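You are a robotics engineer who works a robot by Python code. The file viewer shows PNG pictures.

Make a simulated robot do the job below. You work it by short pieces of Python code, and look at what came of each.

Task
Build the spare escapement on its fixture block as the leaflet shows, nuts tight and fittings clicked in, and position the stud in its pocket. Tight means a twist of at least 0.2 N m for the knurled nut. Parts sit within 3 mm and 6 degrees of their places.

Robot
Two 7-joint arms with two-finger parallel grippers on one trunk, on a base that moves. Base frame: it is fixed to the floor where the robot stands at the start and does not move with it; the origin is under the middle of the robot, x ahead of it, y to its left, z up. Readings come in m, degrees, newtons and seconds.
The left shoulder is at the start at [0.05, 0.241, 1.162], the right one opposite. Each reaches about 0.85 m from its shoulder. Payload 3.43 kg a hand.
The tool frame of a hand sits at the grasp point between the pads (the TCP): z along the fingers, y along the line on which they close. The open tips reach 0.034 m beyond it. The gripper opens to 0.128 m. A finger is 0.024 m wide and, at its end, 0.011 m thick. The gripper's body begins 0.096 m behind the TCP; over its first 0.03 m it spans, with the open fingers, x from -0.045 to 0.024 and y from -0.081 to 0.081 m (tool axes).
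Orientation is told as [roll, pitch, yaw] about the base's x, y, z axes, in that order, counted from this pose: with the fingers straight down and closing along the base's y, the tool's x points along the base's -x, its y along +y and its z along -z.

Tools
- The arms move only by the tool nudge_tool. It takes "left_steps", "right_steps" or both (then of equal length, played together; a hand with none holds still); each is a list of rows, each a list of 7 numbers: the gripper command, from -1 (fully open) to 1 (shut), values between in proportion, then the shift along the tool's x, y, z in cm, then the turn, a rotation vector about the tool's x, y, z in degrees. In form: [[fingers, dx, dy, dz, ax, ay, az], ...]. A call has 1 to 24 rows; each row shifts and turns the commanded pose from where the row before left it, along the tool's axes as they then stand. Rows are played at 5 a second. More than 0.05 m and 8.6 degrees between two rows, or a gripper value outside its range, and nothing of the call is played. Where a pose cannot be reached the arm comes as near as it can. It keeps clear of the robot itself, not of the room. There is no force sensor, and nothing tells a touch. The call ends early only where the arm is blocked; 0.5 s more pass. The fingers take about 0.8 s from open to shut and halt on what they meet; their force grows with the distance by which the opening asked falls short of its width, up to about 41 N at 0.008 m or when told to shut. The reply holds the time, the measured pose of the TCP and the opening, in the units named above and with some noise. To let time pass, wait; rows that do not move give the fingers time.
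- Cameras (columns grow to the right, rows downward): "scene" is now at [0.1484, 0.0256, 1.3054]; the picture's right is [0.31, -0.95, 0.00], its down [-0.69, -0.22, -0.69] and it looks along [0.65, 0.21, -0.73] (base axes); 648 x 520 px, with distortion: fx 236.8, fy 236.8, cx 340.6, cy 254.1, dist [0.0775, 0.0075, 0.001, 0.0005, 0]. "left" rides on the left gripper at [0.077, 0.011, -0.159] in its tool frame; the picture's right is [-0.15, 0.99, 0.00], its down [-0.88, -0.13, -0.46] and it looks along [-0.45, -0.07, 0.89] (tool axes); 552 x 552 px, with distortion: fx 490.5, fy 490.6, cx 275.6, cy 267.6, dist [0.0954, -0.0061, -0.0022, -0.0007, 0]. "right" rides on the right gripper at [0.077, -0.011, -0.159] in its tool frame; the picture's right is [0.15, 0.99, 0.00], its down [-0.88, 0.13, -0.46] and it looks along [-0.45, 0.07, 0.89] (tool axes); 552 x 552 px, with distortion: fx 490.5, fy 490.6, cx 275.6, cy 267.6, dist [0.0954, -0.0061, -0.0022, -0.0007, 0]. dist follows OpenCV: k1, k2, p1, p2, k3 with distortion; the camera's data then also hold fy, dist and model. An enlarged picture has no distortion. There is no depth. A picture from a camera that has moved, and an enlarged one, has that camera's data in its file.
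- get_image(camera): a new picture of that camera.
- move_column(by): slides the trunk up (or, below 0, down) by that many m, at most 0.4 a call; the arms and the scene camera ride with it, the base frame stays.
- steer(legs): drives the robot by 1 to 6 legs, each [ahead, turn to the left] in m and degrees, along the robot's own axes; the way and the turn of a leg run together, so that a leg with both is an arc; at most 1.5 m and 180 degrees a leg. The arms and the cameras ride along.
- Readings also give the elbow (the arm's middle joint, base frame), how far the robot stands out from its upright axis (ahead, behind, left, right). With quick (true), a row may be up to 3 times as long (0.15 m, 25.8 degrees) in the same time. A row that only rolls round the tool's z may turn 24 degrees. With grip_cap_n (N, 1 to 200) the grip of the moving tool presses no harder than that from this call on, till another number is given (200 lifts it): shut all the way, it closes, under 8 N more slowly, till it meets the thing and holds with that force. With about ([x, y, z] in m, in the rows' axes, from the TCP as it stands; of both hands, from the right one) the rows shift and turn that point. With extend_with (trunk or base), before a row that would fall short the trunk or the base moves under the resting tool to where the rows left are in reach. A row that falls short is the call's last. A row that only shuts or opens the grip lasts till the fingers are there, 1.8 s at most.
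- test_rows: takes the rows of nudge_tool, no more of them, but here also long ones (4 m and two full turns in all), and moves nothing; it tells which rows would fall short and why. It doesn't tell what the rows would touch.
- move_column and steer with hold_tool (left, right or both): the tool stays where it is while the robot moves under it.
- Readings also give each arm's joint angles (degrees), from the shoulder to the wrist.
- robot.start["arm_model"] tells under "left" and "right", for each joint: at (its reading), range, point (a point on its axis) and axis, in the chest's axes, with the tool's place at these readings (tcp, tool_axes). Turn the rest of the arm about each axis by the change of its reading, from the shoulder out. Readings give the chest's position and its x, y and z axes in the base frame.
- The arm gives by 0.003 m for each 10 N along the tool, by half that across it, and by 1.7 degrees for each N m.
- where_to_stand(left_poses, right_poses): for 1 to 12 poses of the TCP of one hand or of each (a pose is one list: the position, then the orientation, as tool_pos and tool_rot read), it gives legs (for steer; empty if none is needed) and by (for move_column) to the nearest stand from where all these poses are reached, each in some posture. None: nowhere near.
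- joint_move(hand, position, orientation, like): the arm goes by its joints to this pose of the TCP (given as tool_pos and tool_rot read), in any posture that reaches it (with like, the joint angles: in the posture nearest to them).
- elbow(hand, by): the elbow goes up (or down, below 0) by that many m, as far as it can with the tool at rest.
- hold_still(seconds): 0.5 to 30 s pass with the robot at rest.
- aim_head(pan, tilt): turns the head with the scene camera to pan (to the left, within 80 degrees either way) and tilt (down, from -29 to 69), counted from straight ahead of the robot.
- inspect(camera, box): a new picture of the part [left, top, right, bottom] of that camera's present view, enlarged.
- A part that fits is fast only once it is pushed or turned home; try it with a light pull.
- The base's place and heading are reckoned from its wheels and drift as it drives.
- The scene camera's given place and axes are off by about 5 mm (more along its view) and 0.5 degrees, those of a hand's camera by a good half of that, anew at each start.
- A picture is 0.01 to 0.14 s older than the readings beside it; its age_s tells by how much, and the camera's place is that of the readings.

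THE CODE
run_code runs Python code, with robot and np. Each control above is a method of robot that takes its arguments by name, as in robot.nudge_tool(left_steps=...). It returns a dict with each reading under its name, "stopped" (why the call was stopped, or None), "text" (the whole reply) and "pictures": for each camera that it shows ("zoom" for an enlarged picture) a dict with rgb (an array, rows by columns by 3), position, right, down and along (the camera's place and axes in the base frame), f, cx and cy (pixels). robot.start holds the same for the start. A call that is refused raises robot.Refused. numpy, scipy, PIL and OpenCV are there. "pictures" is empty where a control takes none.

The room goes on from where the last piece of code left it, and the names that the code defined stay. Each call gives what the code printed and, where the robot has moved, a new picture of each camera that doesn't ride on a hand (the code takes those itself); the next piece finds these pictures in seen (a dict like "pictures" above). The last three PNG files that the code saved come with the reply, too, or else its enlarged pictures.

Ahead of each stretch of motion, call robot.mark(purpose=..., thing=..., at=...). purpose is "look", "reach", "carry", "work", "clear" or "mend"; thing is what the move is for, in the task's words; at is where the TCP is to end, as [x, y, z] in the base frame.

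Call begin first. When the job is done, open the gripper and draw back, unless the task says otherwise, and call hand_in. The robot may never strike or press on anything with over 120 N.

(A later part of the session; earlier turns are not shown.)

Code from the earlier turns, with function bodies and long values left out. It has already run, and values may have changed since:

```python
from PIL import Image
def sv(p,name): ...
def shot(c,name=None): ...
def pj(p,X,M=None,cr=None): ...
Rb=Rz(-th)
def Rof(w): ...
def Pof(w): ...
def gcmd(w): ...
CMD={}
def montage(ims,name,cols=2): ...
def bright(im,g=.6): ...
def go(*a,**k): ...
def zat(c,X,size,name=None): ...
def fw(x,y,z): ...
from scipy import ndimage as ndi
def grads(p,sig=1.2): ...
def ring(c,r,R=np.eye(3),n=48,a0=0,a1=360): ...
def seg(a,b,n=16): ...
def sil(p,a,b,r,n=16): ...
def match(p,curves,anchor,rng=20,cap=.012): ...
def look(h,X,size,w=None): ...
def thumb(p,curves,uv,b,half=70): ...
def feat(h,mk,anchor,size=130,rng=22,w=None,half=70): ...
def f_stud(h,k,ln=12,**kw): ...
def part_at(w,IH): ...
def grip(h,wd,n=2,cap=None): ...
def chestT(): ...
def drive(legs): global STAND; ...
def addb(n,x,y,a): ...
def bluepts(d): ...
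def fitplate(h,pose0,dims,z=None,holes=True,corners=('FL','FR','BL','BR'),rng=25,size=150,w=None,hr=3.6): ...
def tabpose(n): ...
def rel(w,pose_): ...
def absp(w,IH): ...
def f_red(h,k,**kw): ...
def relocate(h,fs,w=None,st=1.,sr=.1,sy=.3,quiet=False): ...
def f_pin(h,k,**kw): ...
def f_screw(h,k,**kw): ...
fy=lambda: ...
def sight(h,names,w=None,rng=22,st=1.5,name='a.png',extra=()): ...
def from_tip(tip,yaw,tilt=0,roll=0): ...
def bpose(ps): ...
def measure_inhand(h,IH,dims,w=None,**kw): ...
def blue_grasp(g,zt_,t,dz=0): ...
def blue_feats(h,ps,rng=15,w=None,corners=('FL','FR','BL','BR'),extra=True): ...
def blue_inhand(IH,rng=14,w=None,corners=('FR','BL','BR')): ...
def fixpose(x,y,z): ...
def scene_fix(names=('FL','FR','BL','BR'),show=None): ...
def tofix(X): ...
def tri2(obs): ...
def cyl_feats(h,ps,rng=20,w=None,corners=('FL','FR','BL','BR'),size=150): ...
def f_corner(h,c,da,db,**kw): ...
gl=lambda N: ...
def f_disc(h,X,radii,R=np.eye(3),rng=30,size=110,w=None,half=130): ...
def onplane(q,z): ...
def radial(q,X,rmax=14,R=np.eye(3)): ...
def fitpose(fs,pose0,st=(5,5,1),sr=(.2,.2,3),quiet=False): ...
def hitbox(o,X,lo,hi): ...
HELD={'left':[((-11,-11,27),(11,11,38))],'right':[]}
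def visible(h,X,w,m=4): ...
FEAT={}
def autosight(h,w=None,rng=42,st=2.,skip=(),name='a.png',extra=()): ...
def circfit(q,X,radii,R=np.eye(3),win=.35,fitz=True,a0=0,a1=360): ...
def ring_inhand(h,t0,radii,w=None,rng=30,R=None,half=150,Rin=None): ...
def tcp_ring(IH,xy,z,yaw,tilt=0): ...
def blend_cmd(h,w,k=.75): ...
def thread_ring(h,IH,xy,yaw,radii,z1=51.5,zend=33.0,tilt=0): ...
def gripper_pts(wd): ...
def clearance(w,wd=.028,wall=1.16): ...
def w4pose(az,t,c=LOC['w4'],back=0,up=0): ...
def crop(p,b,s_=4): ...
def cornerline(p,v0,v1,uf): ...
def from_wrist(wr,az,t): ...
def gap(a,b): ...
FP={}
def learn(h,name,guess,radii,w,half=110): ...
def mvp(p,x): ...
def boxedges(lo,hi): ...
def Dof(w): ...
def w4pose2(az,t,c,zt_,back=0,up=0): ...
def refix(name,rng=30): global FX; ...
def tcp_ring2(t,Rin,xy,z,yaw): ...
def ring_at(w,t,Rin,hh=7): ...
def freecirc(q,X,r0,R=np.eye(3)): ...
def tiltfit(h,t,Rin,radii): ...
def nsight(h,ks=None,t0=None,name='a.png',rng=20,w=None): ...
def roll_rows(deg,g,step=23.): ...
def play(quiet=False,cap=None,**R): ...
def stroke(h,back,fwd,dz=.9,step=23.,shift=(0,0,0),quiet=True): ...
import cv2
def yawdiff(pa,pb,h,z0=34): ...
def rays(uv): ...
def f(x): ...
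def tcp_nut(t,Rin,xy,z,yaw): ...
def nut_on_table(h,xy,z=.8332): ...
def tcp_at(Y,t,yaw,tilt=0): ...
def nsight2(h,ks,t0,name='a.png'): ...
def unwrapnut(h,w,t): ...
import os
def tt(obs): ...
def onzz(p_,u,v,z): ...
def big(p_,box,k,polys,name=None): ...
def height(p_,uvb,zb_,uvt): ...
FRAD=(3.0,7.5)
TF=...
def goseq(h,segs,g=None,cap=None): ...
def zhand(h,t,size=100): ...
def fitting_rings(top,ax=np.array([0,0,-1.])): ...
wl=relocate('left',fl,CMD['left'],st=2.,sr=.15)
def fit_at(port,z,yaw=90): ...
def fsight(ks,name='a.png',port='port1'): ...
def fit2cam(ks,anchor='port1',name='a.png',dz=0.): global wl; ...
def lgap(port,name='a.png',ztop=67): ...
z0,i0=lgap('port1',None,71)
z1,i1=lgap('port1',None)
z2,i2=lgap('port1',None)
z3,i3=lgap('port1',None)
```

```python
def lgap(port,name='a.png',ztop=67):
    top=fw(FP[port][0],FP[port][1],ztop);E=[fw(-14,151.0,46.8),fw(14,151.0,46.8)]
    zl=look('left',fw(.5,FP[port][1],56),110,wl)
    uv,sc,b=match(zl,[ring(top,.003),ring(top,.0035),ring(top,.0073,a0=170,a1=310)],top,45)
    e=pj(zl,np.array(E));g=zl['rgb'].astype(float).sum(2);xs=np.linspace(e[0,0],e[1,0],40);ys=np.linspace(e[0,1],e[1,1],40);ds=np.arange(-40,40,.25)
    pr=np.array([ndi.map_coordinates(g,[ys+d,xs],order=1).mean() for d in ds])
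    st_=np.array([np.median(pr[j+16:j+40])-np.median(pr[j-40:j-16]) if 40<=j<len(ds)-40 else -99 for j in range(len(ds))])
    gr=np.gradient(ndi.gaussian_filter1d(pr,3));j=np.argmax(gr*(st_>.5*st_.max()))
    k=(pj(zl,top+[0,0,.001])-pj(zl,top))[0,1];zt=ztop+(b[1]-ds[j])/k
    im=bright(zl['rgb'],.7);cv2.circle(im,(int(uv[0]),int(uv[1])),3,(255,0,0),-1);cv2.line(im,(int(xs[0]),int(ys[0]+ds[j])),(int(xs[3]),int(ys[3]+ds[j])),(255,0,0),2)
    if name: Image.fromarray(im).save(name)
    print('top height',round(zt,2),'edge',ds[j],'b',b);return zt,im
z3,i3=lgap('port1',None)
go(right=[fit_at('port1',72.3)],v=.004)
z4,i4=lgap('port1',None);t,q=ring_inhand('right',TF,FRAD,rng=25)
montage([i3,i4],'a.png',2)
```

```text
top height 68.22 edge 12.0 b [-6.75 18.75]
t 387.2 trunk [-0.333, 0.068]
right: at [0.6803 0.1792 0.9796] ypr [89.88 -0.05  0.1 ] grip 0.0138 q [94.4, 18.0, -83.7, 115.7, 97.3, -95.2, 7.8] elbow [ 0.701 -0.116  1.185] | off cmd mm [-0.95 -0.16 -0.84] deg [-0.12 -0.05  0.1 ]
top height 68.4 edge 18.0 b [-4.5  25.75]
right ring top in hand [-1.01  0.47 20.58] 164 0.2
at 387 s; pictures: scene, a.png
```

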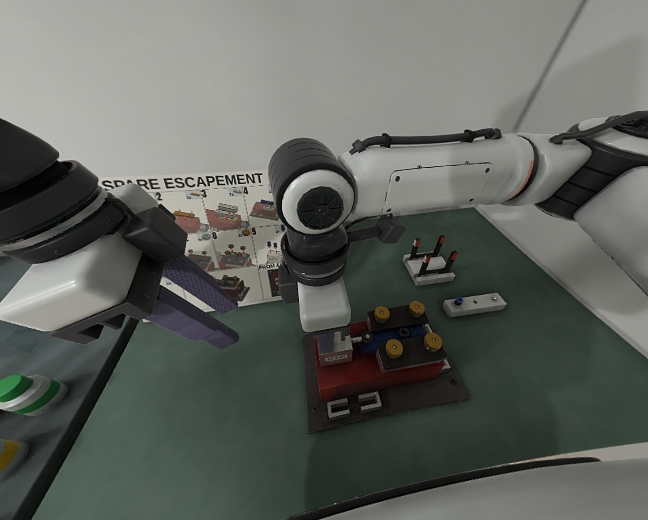

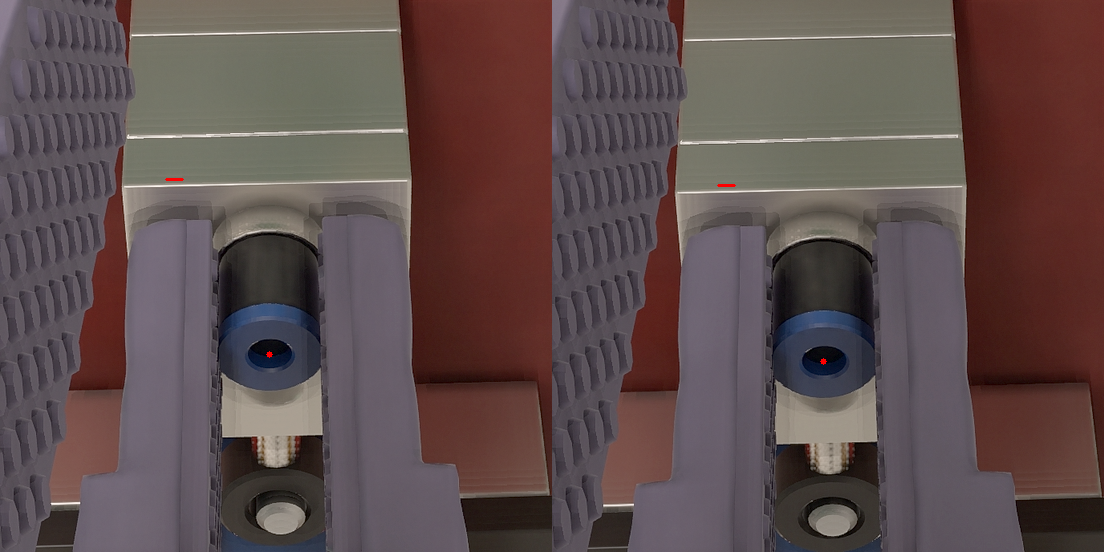

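```python
robot.mark(purpose='mend',thing='cylinder',at=list(Pof(fit_at('port1',66.8))))
go(right=[fit_at('port1',64.5)],v=.003)
z5,i5=lgap('port1',None)
zs2=zat('scene',fw(0,110,25),108)
montage([i1,i5,bright(zs2['rgb'],.7)],'a.png',3)
```

```text
t 388.0 trunk [-0.333, 0.068]
right: at [0.6788 0.1798 0.9743] ypr [89.98 -0.01  0.06] grip 0.0138 q [93.9, 18.2, -84.1, 116.0, 96.5, -94.8, 7.8] elbow [ 0.7   -0.119  1.185] | off cmd mm [-2.53  0.36  1.61] deg [-0.02 -0.01  0.06]
top height 67.95 edge 0.0 b [-2.75  5.25]
at 388 s; pictures: scene, a.png
```

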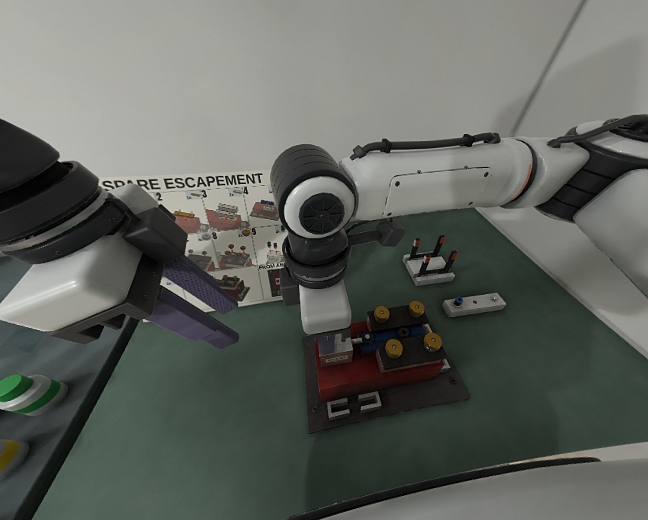

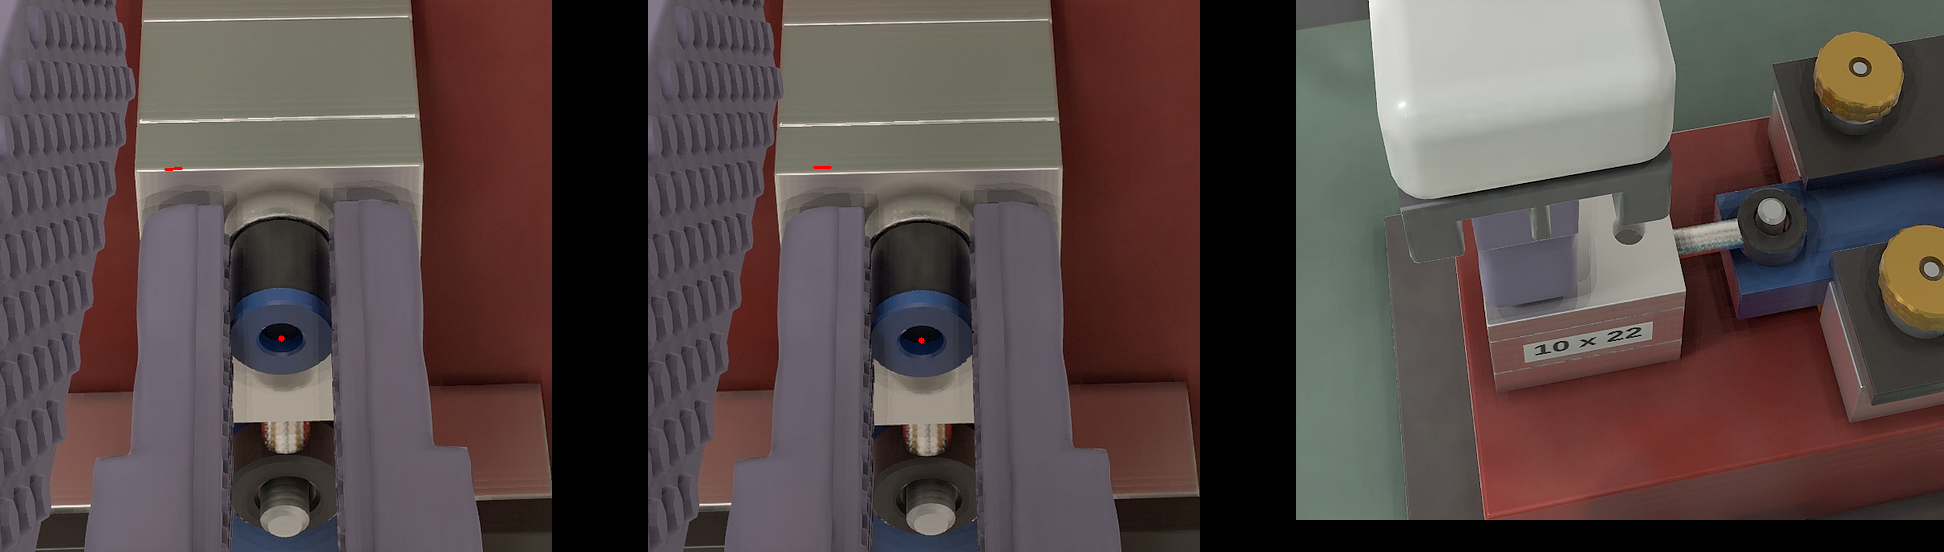

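```python
robot.mark(purpose='clear',thing='push-in fitting',at=list(Pof(CMD['right'])+[0,0,.04]))
grip('right',.027,n=1);HELD['right']=[]
c=CMD['right'];Y1=np.array([.7587,-.1322,.8623]);wr=tcp_at(Y1+[0,0,.020],(0,.35,19.3),88)
robot.mark(purpose='reach',thing='push-in fitting',at=list(Pof(wr)))
r=goseq('right',[([np.r_[c[:2],1.0,90,0,0]],dict(v=.014)),([np.r_[c[0],c[1]-.03,1.025,90,0,0],np.r_[.75,-.09,1.02,88,0,0],np.r_[wr[:2],.95,88,0,0],wr],dict(blend=.03))])
t,q=ring_inhand('right',(0,.35,39.3),FRAD,rng=45)
zl=look('left',fw(.5,125,52),92,wl);zs2=zat('scene',fw(0,125,50),108)
montage([bright(zl['rgb'],.8),cv2.resize(bright(zs2['rgb'],.8)[130:390,162:486],None,fx=2,fy=2,interpolation=cv2.INTER_CUBIC),q['th']],'a.png',3)
```

```text
right opening 0.028 t 388.8
t 391.9 13 rows
right: at [ 0.7591 -0.1342  0.9012] ypr [88.12 -0.01 -0.09] grip 0.028 q [78.8, 69.4, -81.7, 112.9, 85.5, -89.5, -45.3] elbow [ 0.523 -0.325  1.139] | off cmd mm [ 0.05 -1.97 -0.43] deg [ 0.12 -0.01 -0.09]
right ring top in hand [-3.26  0.   37.93] 179 0.19
at 392 s; pictures: scene, a.png
```

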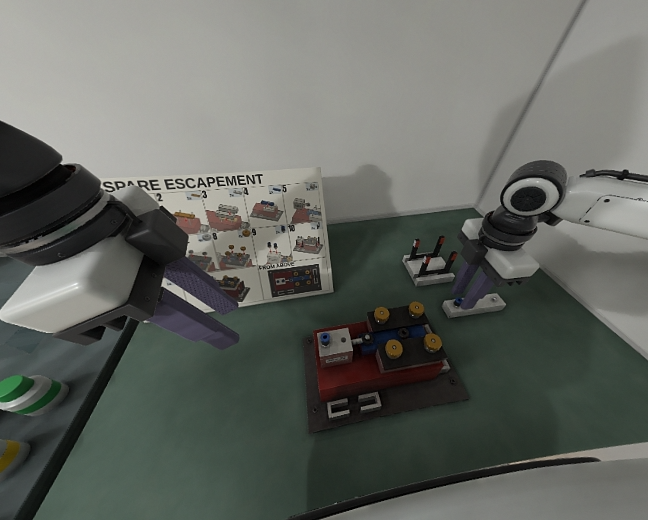

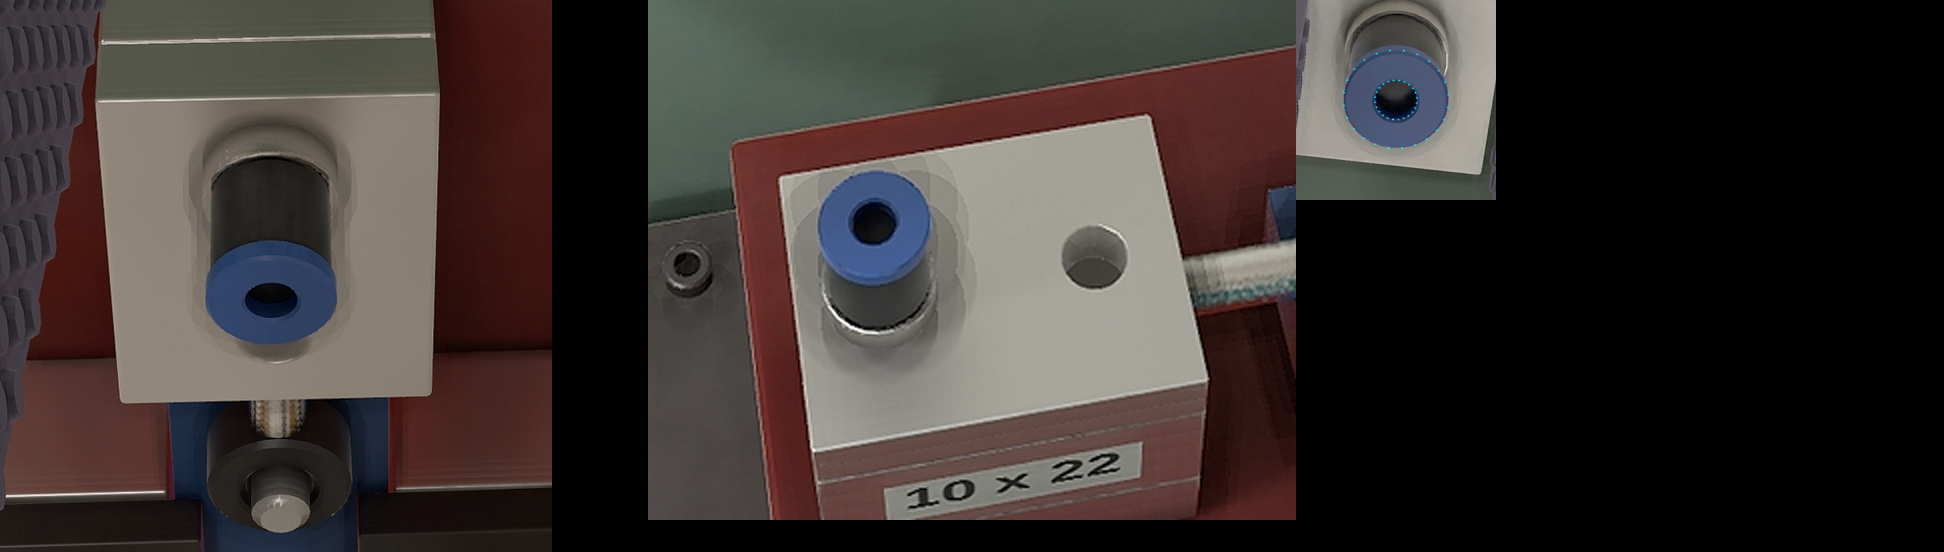

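```python
X=Pof(CMD['right'])+Rof(CMD['right'])@t/1000;print(Rb@X)
wr=tcp_at(Rb@X-[0,.0007,0],(0,.35,19.6),88)
go(right=[wr],gr=gcmd(.026),v=.01)
t,q=ring_inhand('right',(0,.35,19.6),FRAD,rng=30)
if np.abs(t-[0,.35,19.6]).max()<2.0:
    grip('right',None,n=1)
    TF,q=ring_inhand('right',t,FRAD,rng=25)
zf0=zhand('right',(-1.05,.81,19.58));sv(zf0,'a.png')
```

```text
[ 0.7592 -0.129   0.8637]
t 392.9 trunk [-0.333, 0.068]
right: at [ 0.7584 -0.1312  0.8813] ypr [88.07 -0.1   0.05] grip 0.0256 q [76.6, 68.5, -82.7, 112.5, 83.5, -87.2, -44.8] elbow [ 0.526 -0.319  1.134] | off cmd mm [-1.13 -1.53 -2.  ] deg [ 0.07 -0.1   0.05]
right ring top in hand [ 0.08  0.45 18.46] 174 0.18
right opening 0.0141 t 393.5
right ring top in hand [ 0.12  0.56 18.3 ] 177 0.19
at 394 s; pictures: scene, a.png
```

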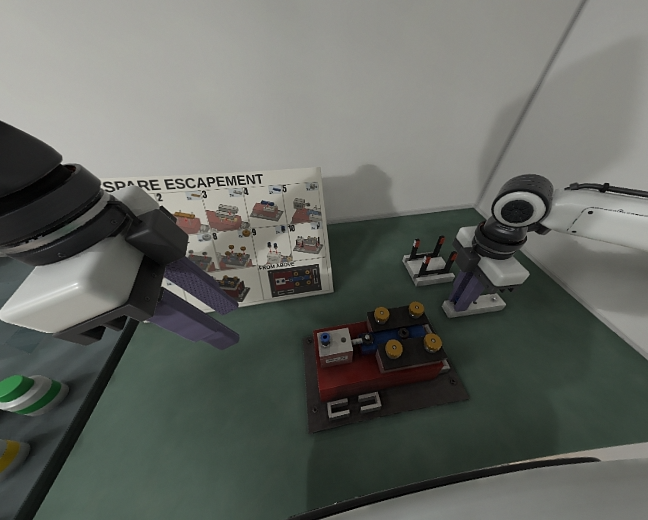

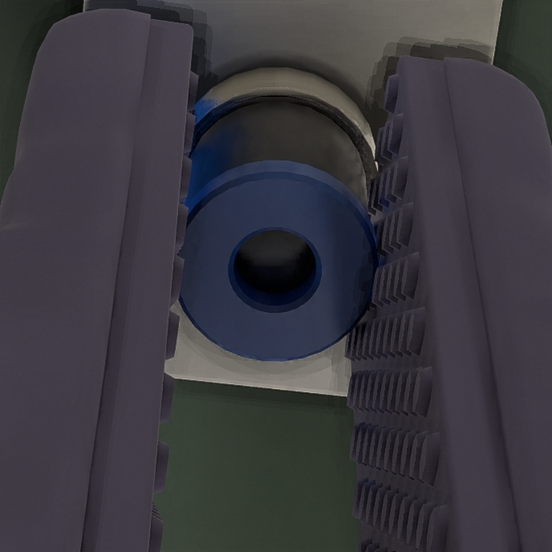

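```python
HELD['right']=[((-9,-9,18),(9,9,42))]
c=CMD['right'];wr=fit_at('port2',96)
W=[np.r_[c[:2],.94,88,0,0],np.r_[c[0]-.005,c[1]+.02,1.025,88,0,0],np.r_[wr[0],wr[1]-.03,1.022,90,0,0],wr]
robot.mark(purpose='carry',thing='push-in fitting',at=list(Pof(wr)))
r=goseq('right',[([np.r_[c[:2],c[2]+.018,88,0,0]],dict(v=.009)),(W,dict(blend=.02))])
shot('right','b.png')
FEAT['fit1']=(lambda:fw(.55,138.7,67.),lambda h,rng=20,w=None:f_disc(h,fw(.55,138.7,67.),(3.,3.5),rng=rng,size=110,w=w,half=90))
w=fit2cam(['port2'],anchor='fit1')
t,q=ring_inhand('right',TF,FRAD,rng=25)
montage([bright(zf0['rgb'],.7),bright(zhand('right',(-1.05,.81,19.58))['rgb'],.7)],'c.png',2)
```

```text
t 396.8 14 rows
right: at [0.678  0.1489 0.9996] ypr [89.77 -0.   -0.17] grip 0.0143 q [95.8, 23.8, -80.5, 119.3, 100.3, -97.6, 6.4] elbow [ 0.69  -0.148  1.192] | off cmd mm [-3.3  -1.52 -2.78] deg [-0.23 -0.   -0.17]
shift [-0.82 -0.38 -1.82  0.5   0.71 -0.77] res [-0.2 -0.  -0.3 -0.1  0.3  0. ] fitting top [ -0.32 108.52  94.18]
right ring top in hand [ 0.11  0.53 18.18] 159 0.25
at 397 s; pictures: scene, b.png, a.png, c.png
```

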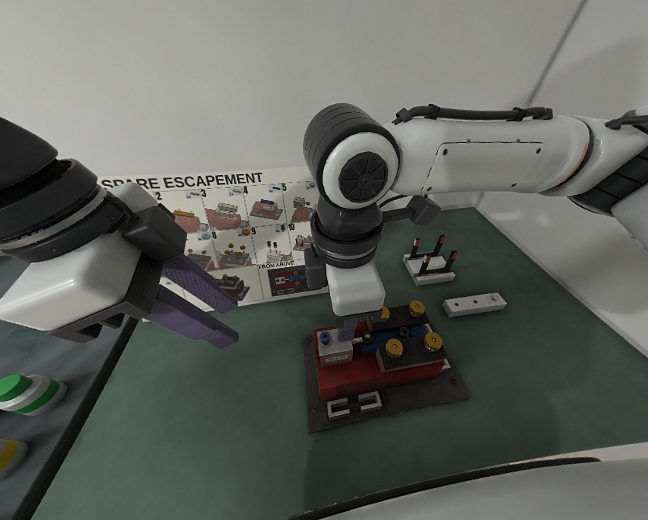

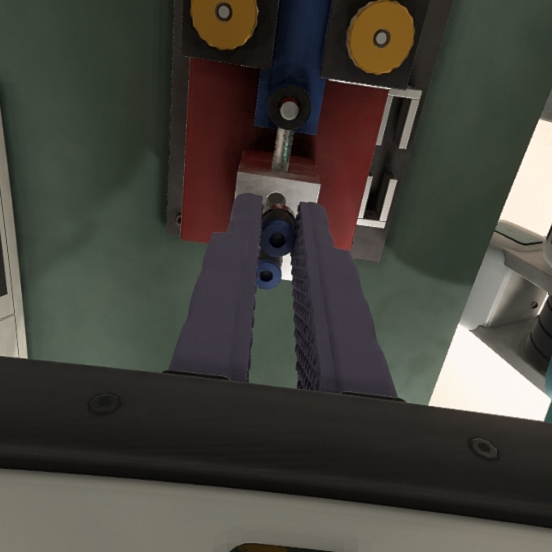

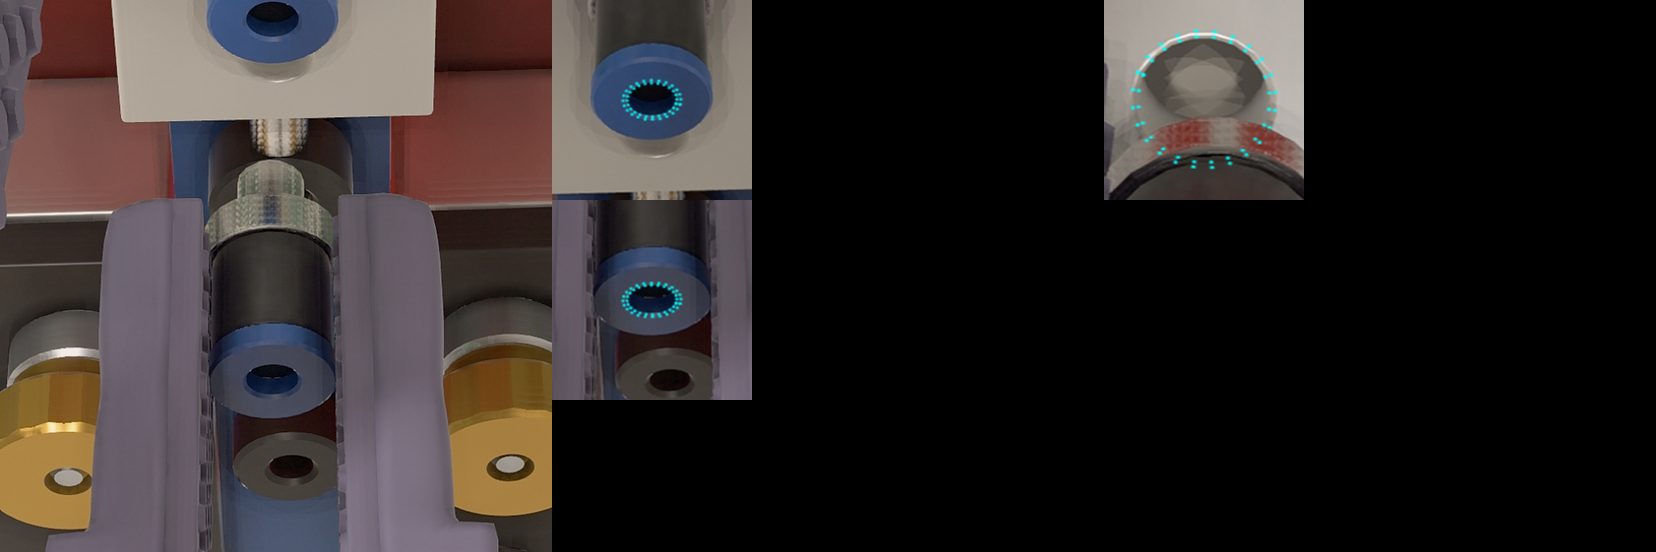

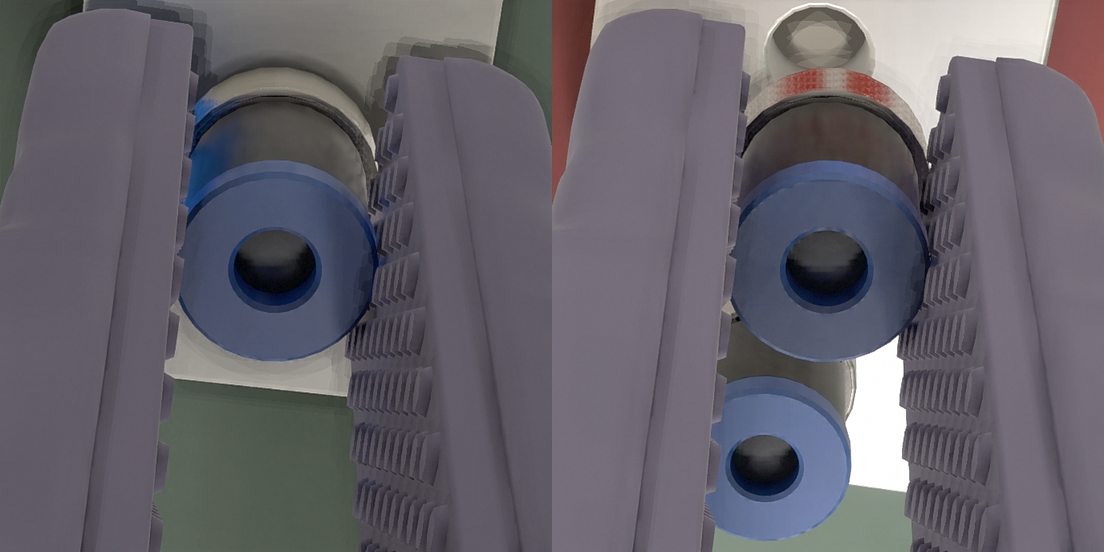

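```python
wa=fit2cam(['port2','fit1'],anchor='fit1',name='b.png')
blend_cmd('right',(w+wa)/2,.8)
go(right=[fit_at('port2',78.3)],v=.007)
w=fit2cam(['fit1'],anchor='fit1')
```

```text
shift [-0.83 -0.59 -2.44  0.46 -0.46 -1.98] res [-0.7  4.   0.5 -3.9 -0.1  0.8  0.1 -0.8] fitting top [ -0.33 108.31  93.56]
t 397.7 trunk [-0.333, 0.068]
right: at [0.6811 0.15   0.9846] ypr [89.79  0.13 -0.11] grip 0.0143 q [94.2, 23.8, -82.0, 119.7, 98.1, -96.5, 6.3] elbow [ 0.692 -0.149  1.184] | off cmd mm [-0.17 -0.4  -0.1 ] deg [-0.21  0.13 -0.11]
shift [-0.01 -0.18  0.09  0.52  0.69 -0.79] res [-0.1 -0.  -0.2 -0.   0.2 -0. ] fitting top [  0.49 108.72  78.39]
at 398 s; pictures: scene, b.png, a.png
```

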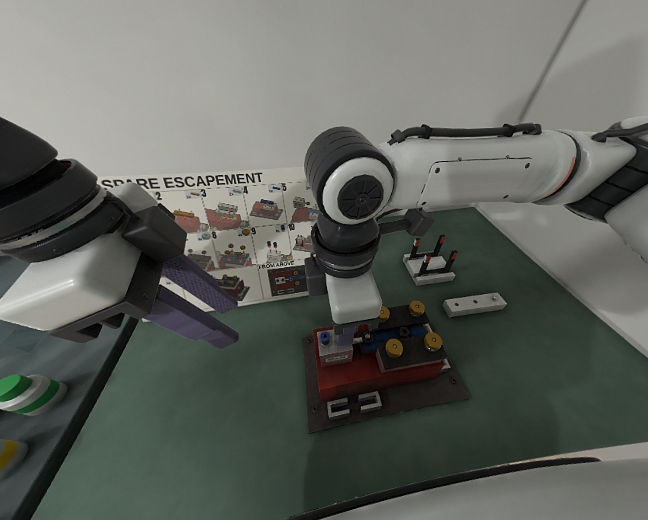

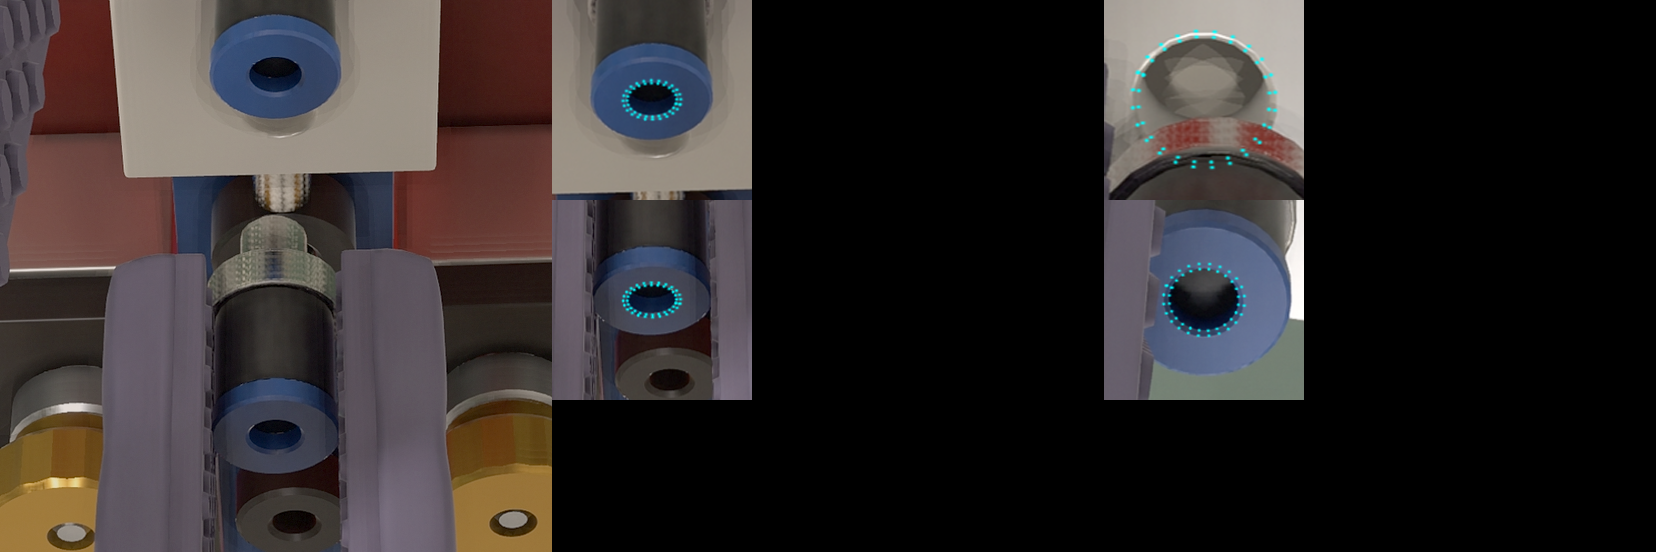

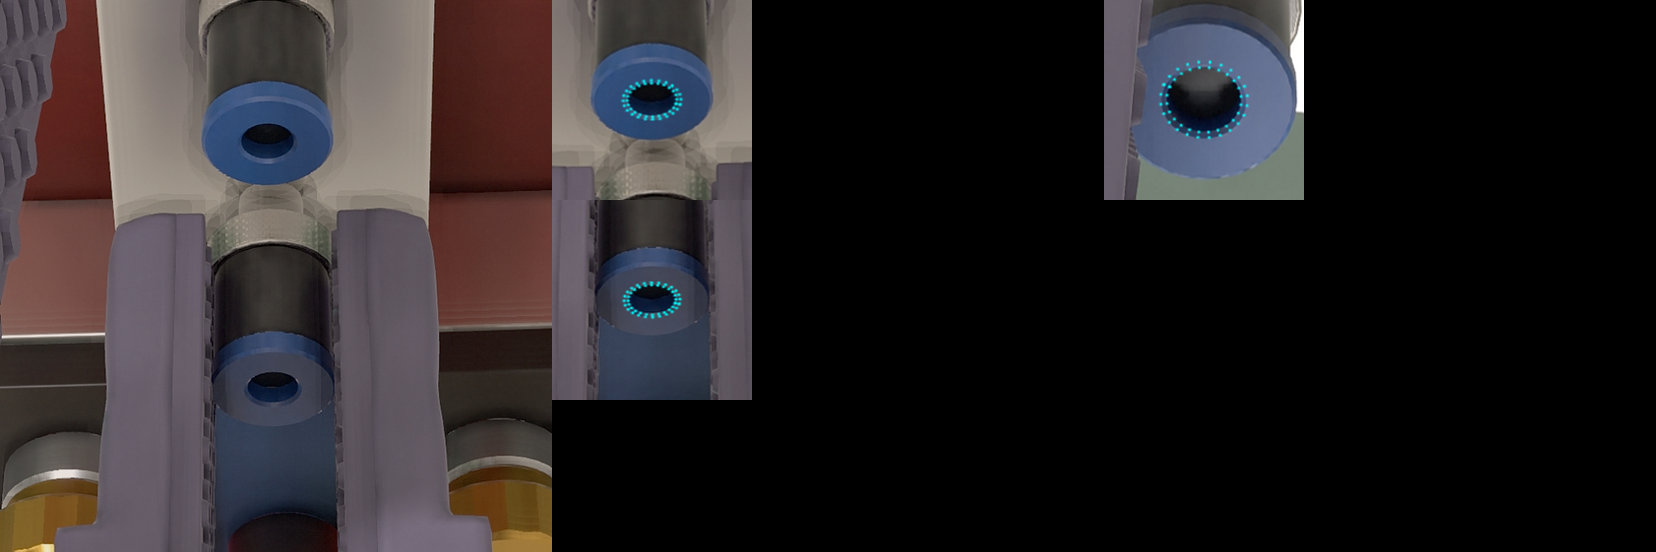

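```python
go(right=[fit_at('port2',72.5)],v=.003)
w=fit2cam(['fit1'],anchor='fit1')
```

```text
t 398.4 trunk [-0.333, 0.068]
right: at [0.6798 0.151  0.9791] ypr [89.76  0.1  -0.25] grip 0.0143 q [93.6, 23.9, -82.5, 119.9, 97.2, -96.1, 6.4] elbow [ 0.691 -0.148  1.181] | off cmd mm [-1.54  0.62  0.24] deg [-0.24  0.1  -0.25]
shift [ 0.27 -0.24  0.31  0.52  0.7  -0.79] res [ 0.   0.   0.1 -0.1 -0.  -0. ] fitting top [  0.77 108.66  72.81]
at 398 s; pictures: scene, a.png
```

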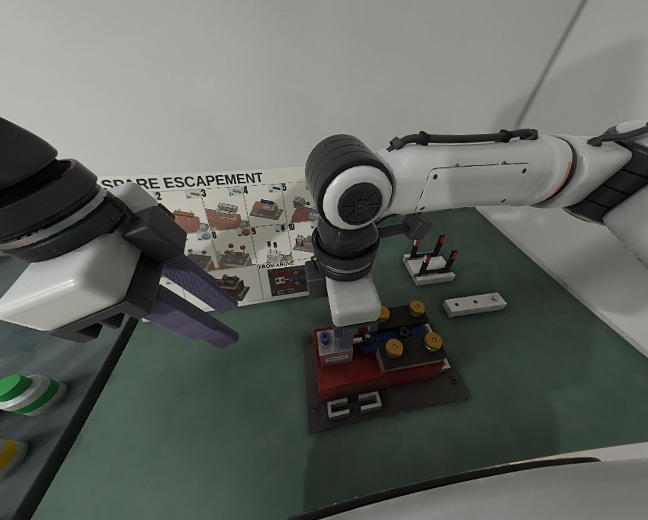

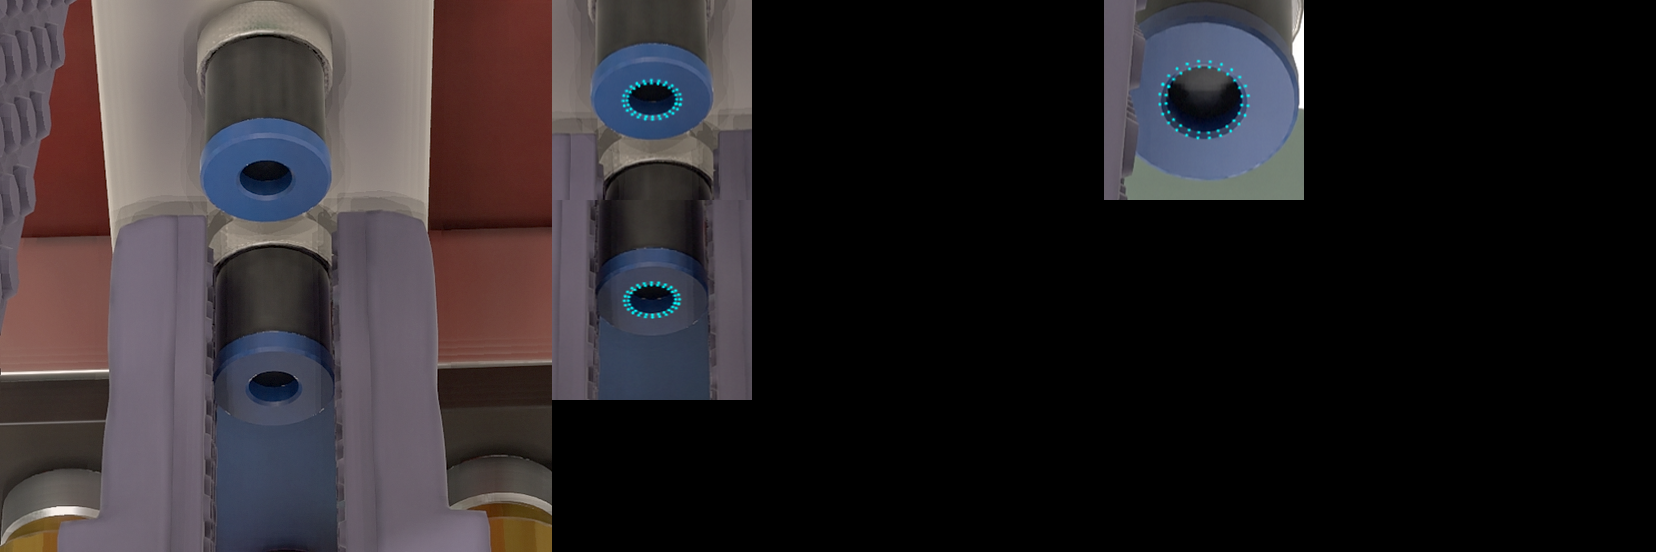

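```python
robot.mark(purpose='work',thing='push-in fitting',at=list(Pof(fit_at('port2',66.8))))
go(right=[fit_at('port2',66.)],v=.004)
w=fit2cam(['fit1'],anchor='fit1',name='b.png',dz=1.5)
go(right=[fit_at('port2',58.)],v=.004)
w=fit2cam(['fit1'],anchor='fit1',dz=9)
```

```text
t 399.1 trunk [-0.333, 0.068]
right: at [0.6801 0.1508 0.9739] ypr [89.8   0.18 -0.08] grip 0.0143 q [93.0, 23.8, -83.0, 119.7, 96.5, -95.8, 6.1] elbow [ 0.693 -0.149  1.18 ] | off cmd mm [-1.24  0.4   1.57] deg [-0.2   0.18 -0.08]
shift [ 0.78 -0.12  0.23  0.03  0.53 -0.59] res [-0.1 -0.  -0.1 -0.   0.1 -0. ] fitting top [  1.28 108.78  67.73]
t 399.8 trunk [-0.333, 0.068]
right: at [0.6802 0.1503 0.972 ] ypr [89.75  0.08 -0.18] grip 0.0143 q [92.8, 23.7, -83.1, 119.7, 96.1, -95.8, 6.1] elbow [ 0.69  -0.147  1.175] | off cmd mm [-1.16 -0.1   7.62] deg [-0.25  0.08 -0.18]
shift [ 0.2  -0.32 -0.33 -0.89  0.38 -0.4 ] res [-0.  -0.  -0.1 -0.   0.   0. ] fitting top [  0.7  108.58  66.67]
at 400 s; pictures: scene, b.png, a.png
```

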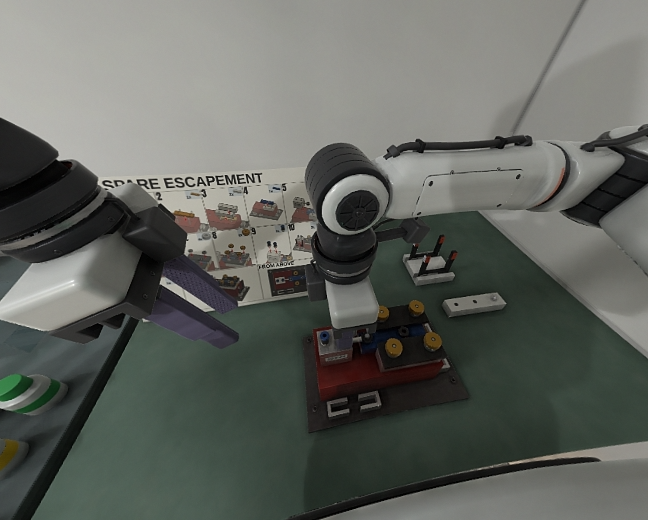

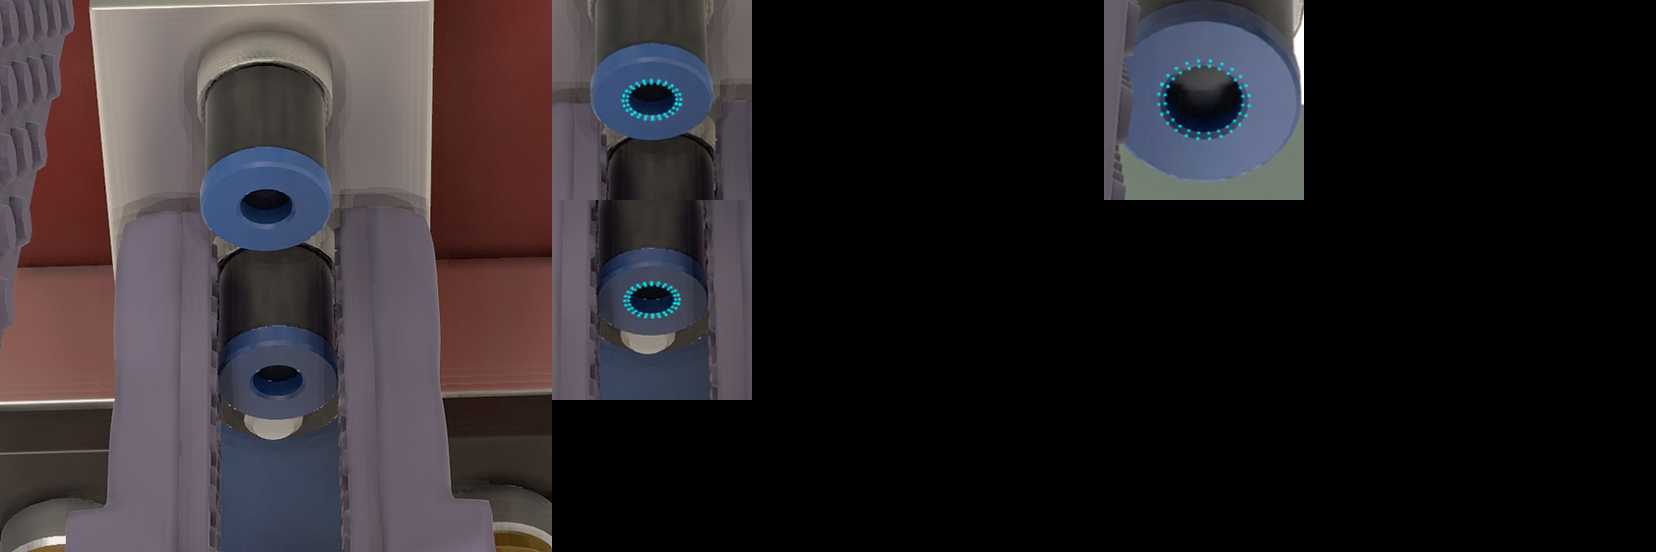

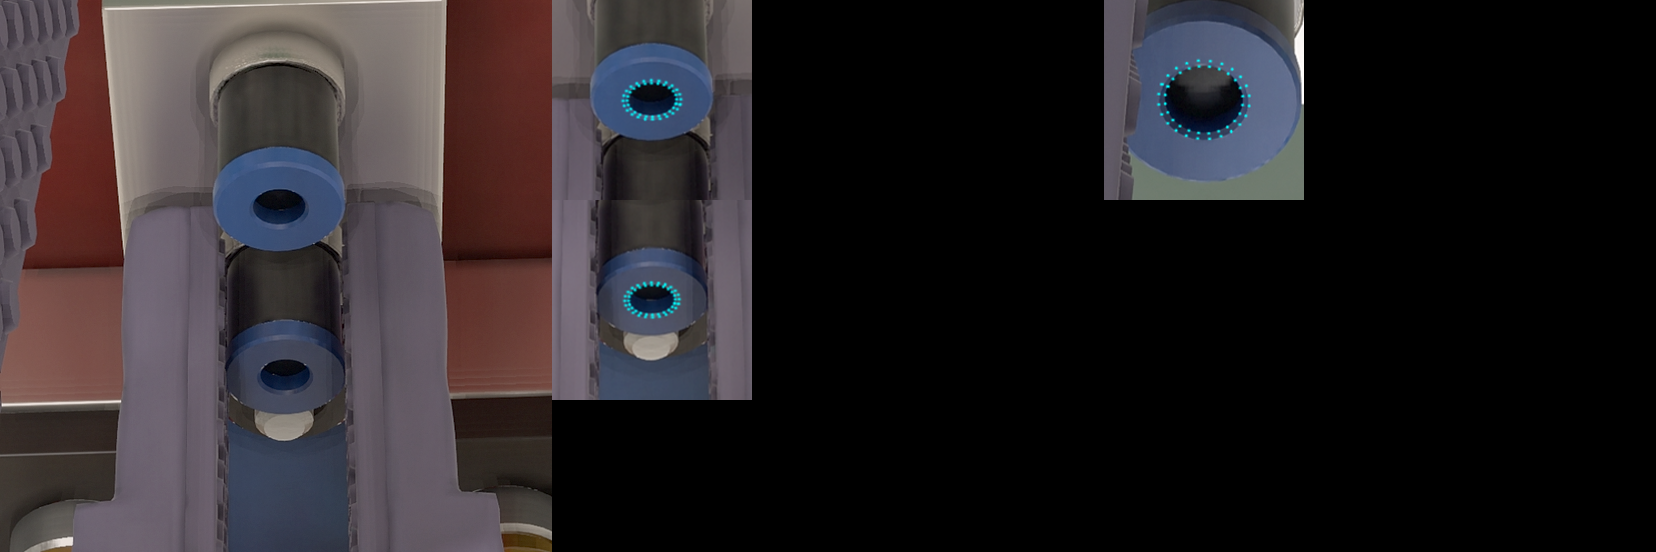

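```python
go(right=[fit_at('port2',69.5)],v=.005)
w=fit2cam(['fit1'],anchor='fit1',name='b.png',dz=-2)
go(right=[fit_at('port2',64.5)],v=.004)
w=fit2cam(['fit1'],anchor='fit1',dz=2)
```

```text
t 400.8 trunk [-0.333, 0.068]
right: at [0.6801 0.1517 0.9753] ypr [89.65 -0.08 -0.13] grip 0.0143 q [93.4, 23.6, -83.6, 119.7, 96.5, -95.3, 6.3] elbow [ 0.69  -0.144  1.181] | off cmd mm [-1.22  1.26 -0.58] deg [-0.35 -0.08 -0.13]
shift [ 0.18 -0.41 -0.65 -0.09  1.25 -1.38] res [-0.  -0.  -0.  -0.1  0.   0. ] fitting top [  0.68 108.49  66.85]
t 401.5 trunk [-0.333, 0.068]
right: at [0.6811 0.1521 0.9725] ypr [89.82  0.08 -0.05] grip 0.0143 q [93.1, 23.8, -83.8, 119.8, 96.0, -95.0, 6.1] elbow [ 0.691 -0.15   1.18 ] | off cmd mm [-0.21  1.69  1.65] deg [-0.18  0.08 -0.05]
shift [ 0.22 -0.32  0.21 -0.65  0.01 -0.01] res [ 0.1  0.   0.1 -0.  -0.2  0. ] fitting top [  0.72 108.58  66.71]
at 401 s; pictures: scene, b.png, a.png
```

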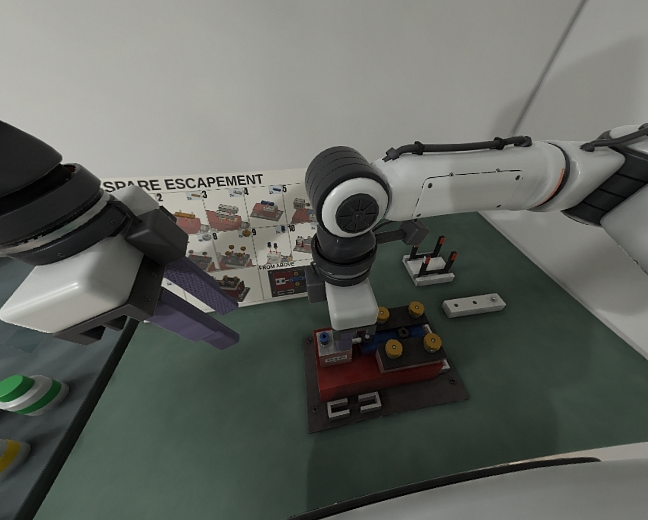

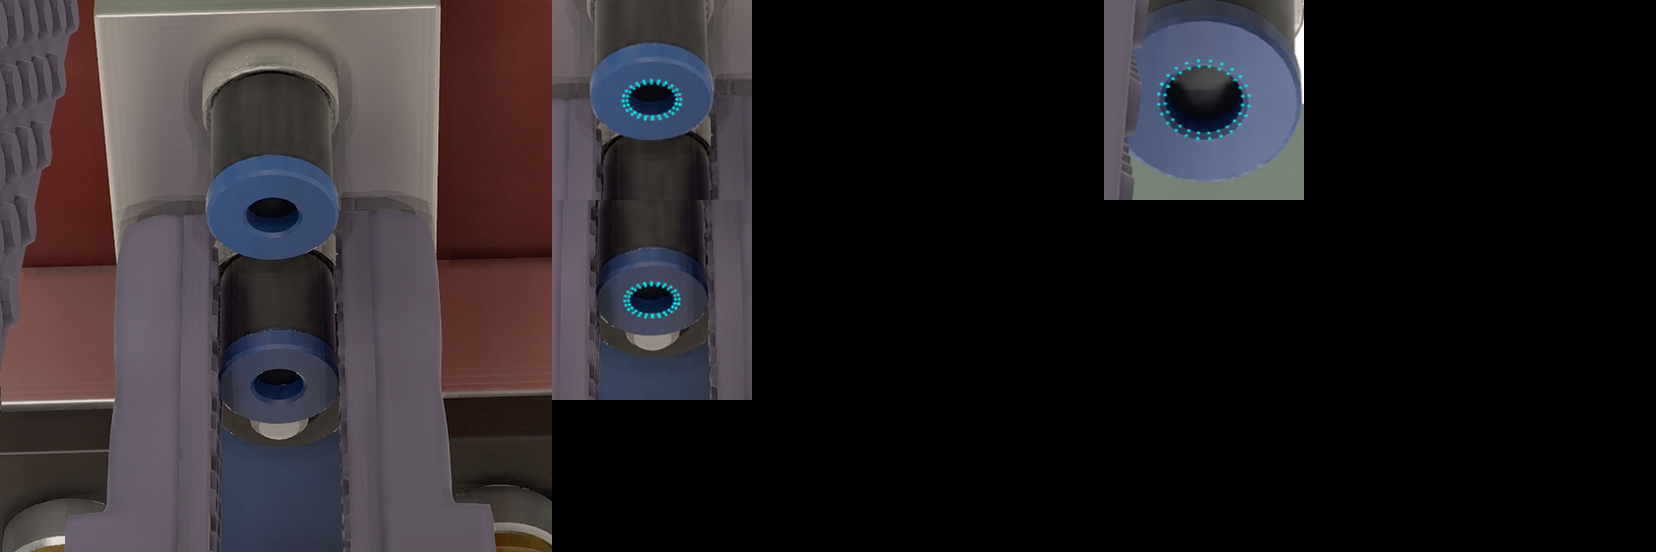

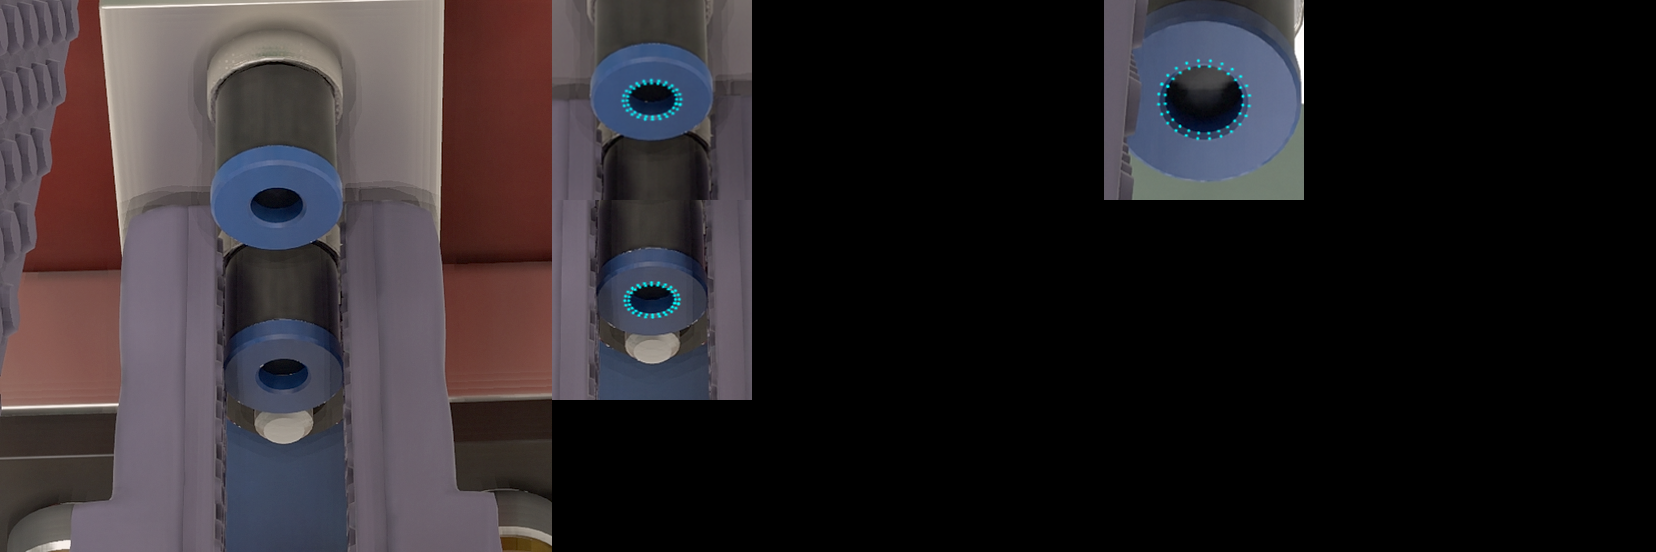

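```python
zk=zat('scene',Rb.T@np.array([.89,-.13,.865]),108,'a.png')
zc1=zat('scene',fw(-68,101,-50),108,'b.png')
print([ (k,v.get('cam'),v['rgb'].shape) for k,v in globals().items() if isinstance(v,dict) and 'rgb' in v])
print(len(os.listdir('pics')),sorted(os.listdir('pics'))[:40])
```

```text
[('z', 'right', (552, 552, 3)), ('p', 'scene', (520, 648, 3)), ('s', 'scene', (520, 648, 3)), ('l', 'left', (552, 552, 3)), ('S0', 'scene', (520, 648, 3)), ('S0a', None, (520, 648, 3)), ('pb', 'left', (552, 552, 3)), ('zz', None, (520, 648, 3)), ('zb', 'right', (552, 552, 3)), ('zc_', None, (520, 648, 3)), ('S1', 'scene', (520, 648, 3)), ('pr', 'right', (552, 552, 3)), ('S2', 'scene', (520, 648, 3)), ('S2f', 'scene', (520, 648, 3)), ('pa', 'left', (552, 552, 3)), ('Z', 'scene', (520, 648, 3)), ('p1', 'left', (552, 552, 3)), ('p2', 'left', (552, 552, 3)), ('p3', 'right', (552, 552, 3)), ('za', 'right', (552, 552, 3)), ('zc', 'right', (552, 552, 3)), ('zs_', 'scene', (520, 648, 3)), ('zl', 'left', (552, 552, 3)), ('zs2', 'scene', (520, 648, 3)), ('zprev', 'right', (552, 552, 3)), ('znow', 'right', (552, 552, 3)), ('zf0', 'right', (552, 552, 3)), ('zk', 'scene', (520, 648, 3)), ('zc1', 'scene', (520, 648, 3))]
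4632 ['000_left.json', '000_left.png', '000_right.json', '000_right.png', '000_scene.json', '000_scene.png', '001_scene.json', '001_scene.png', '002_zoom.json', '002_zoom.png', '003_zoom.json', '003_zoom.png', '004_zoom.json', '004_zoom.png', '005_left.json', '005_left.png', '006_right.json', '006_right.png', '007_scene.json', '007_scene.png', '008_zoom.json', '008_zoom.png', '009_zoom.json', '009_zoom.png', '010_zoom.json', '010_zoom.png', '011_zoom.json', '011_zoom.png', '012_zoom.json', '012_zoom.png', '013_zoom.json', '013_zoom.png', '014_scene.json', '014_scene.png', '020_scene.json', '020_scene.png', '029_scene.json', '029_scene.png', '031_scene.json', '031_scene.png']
at 401 s; pictures: a.png, b.png
```

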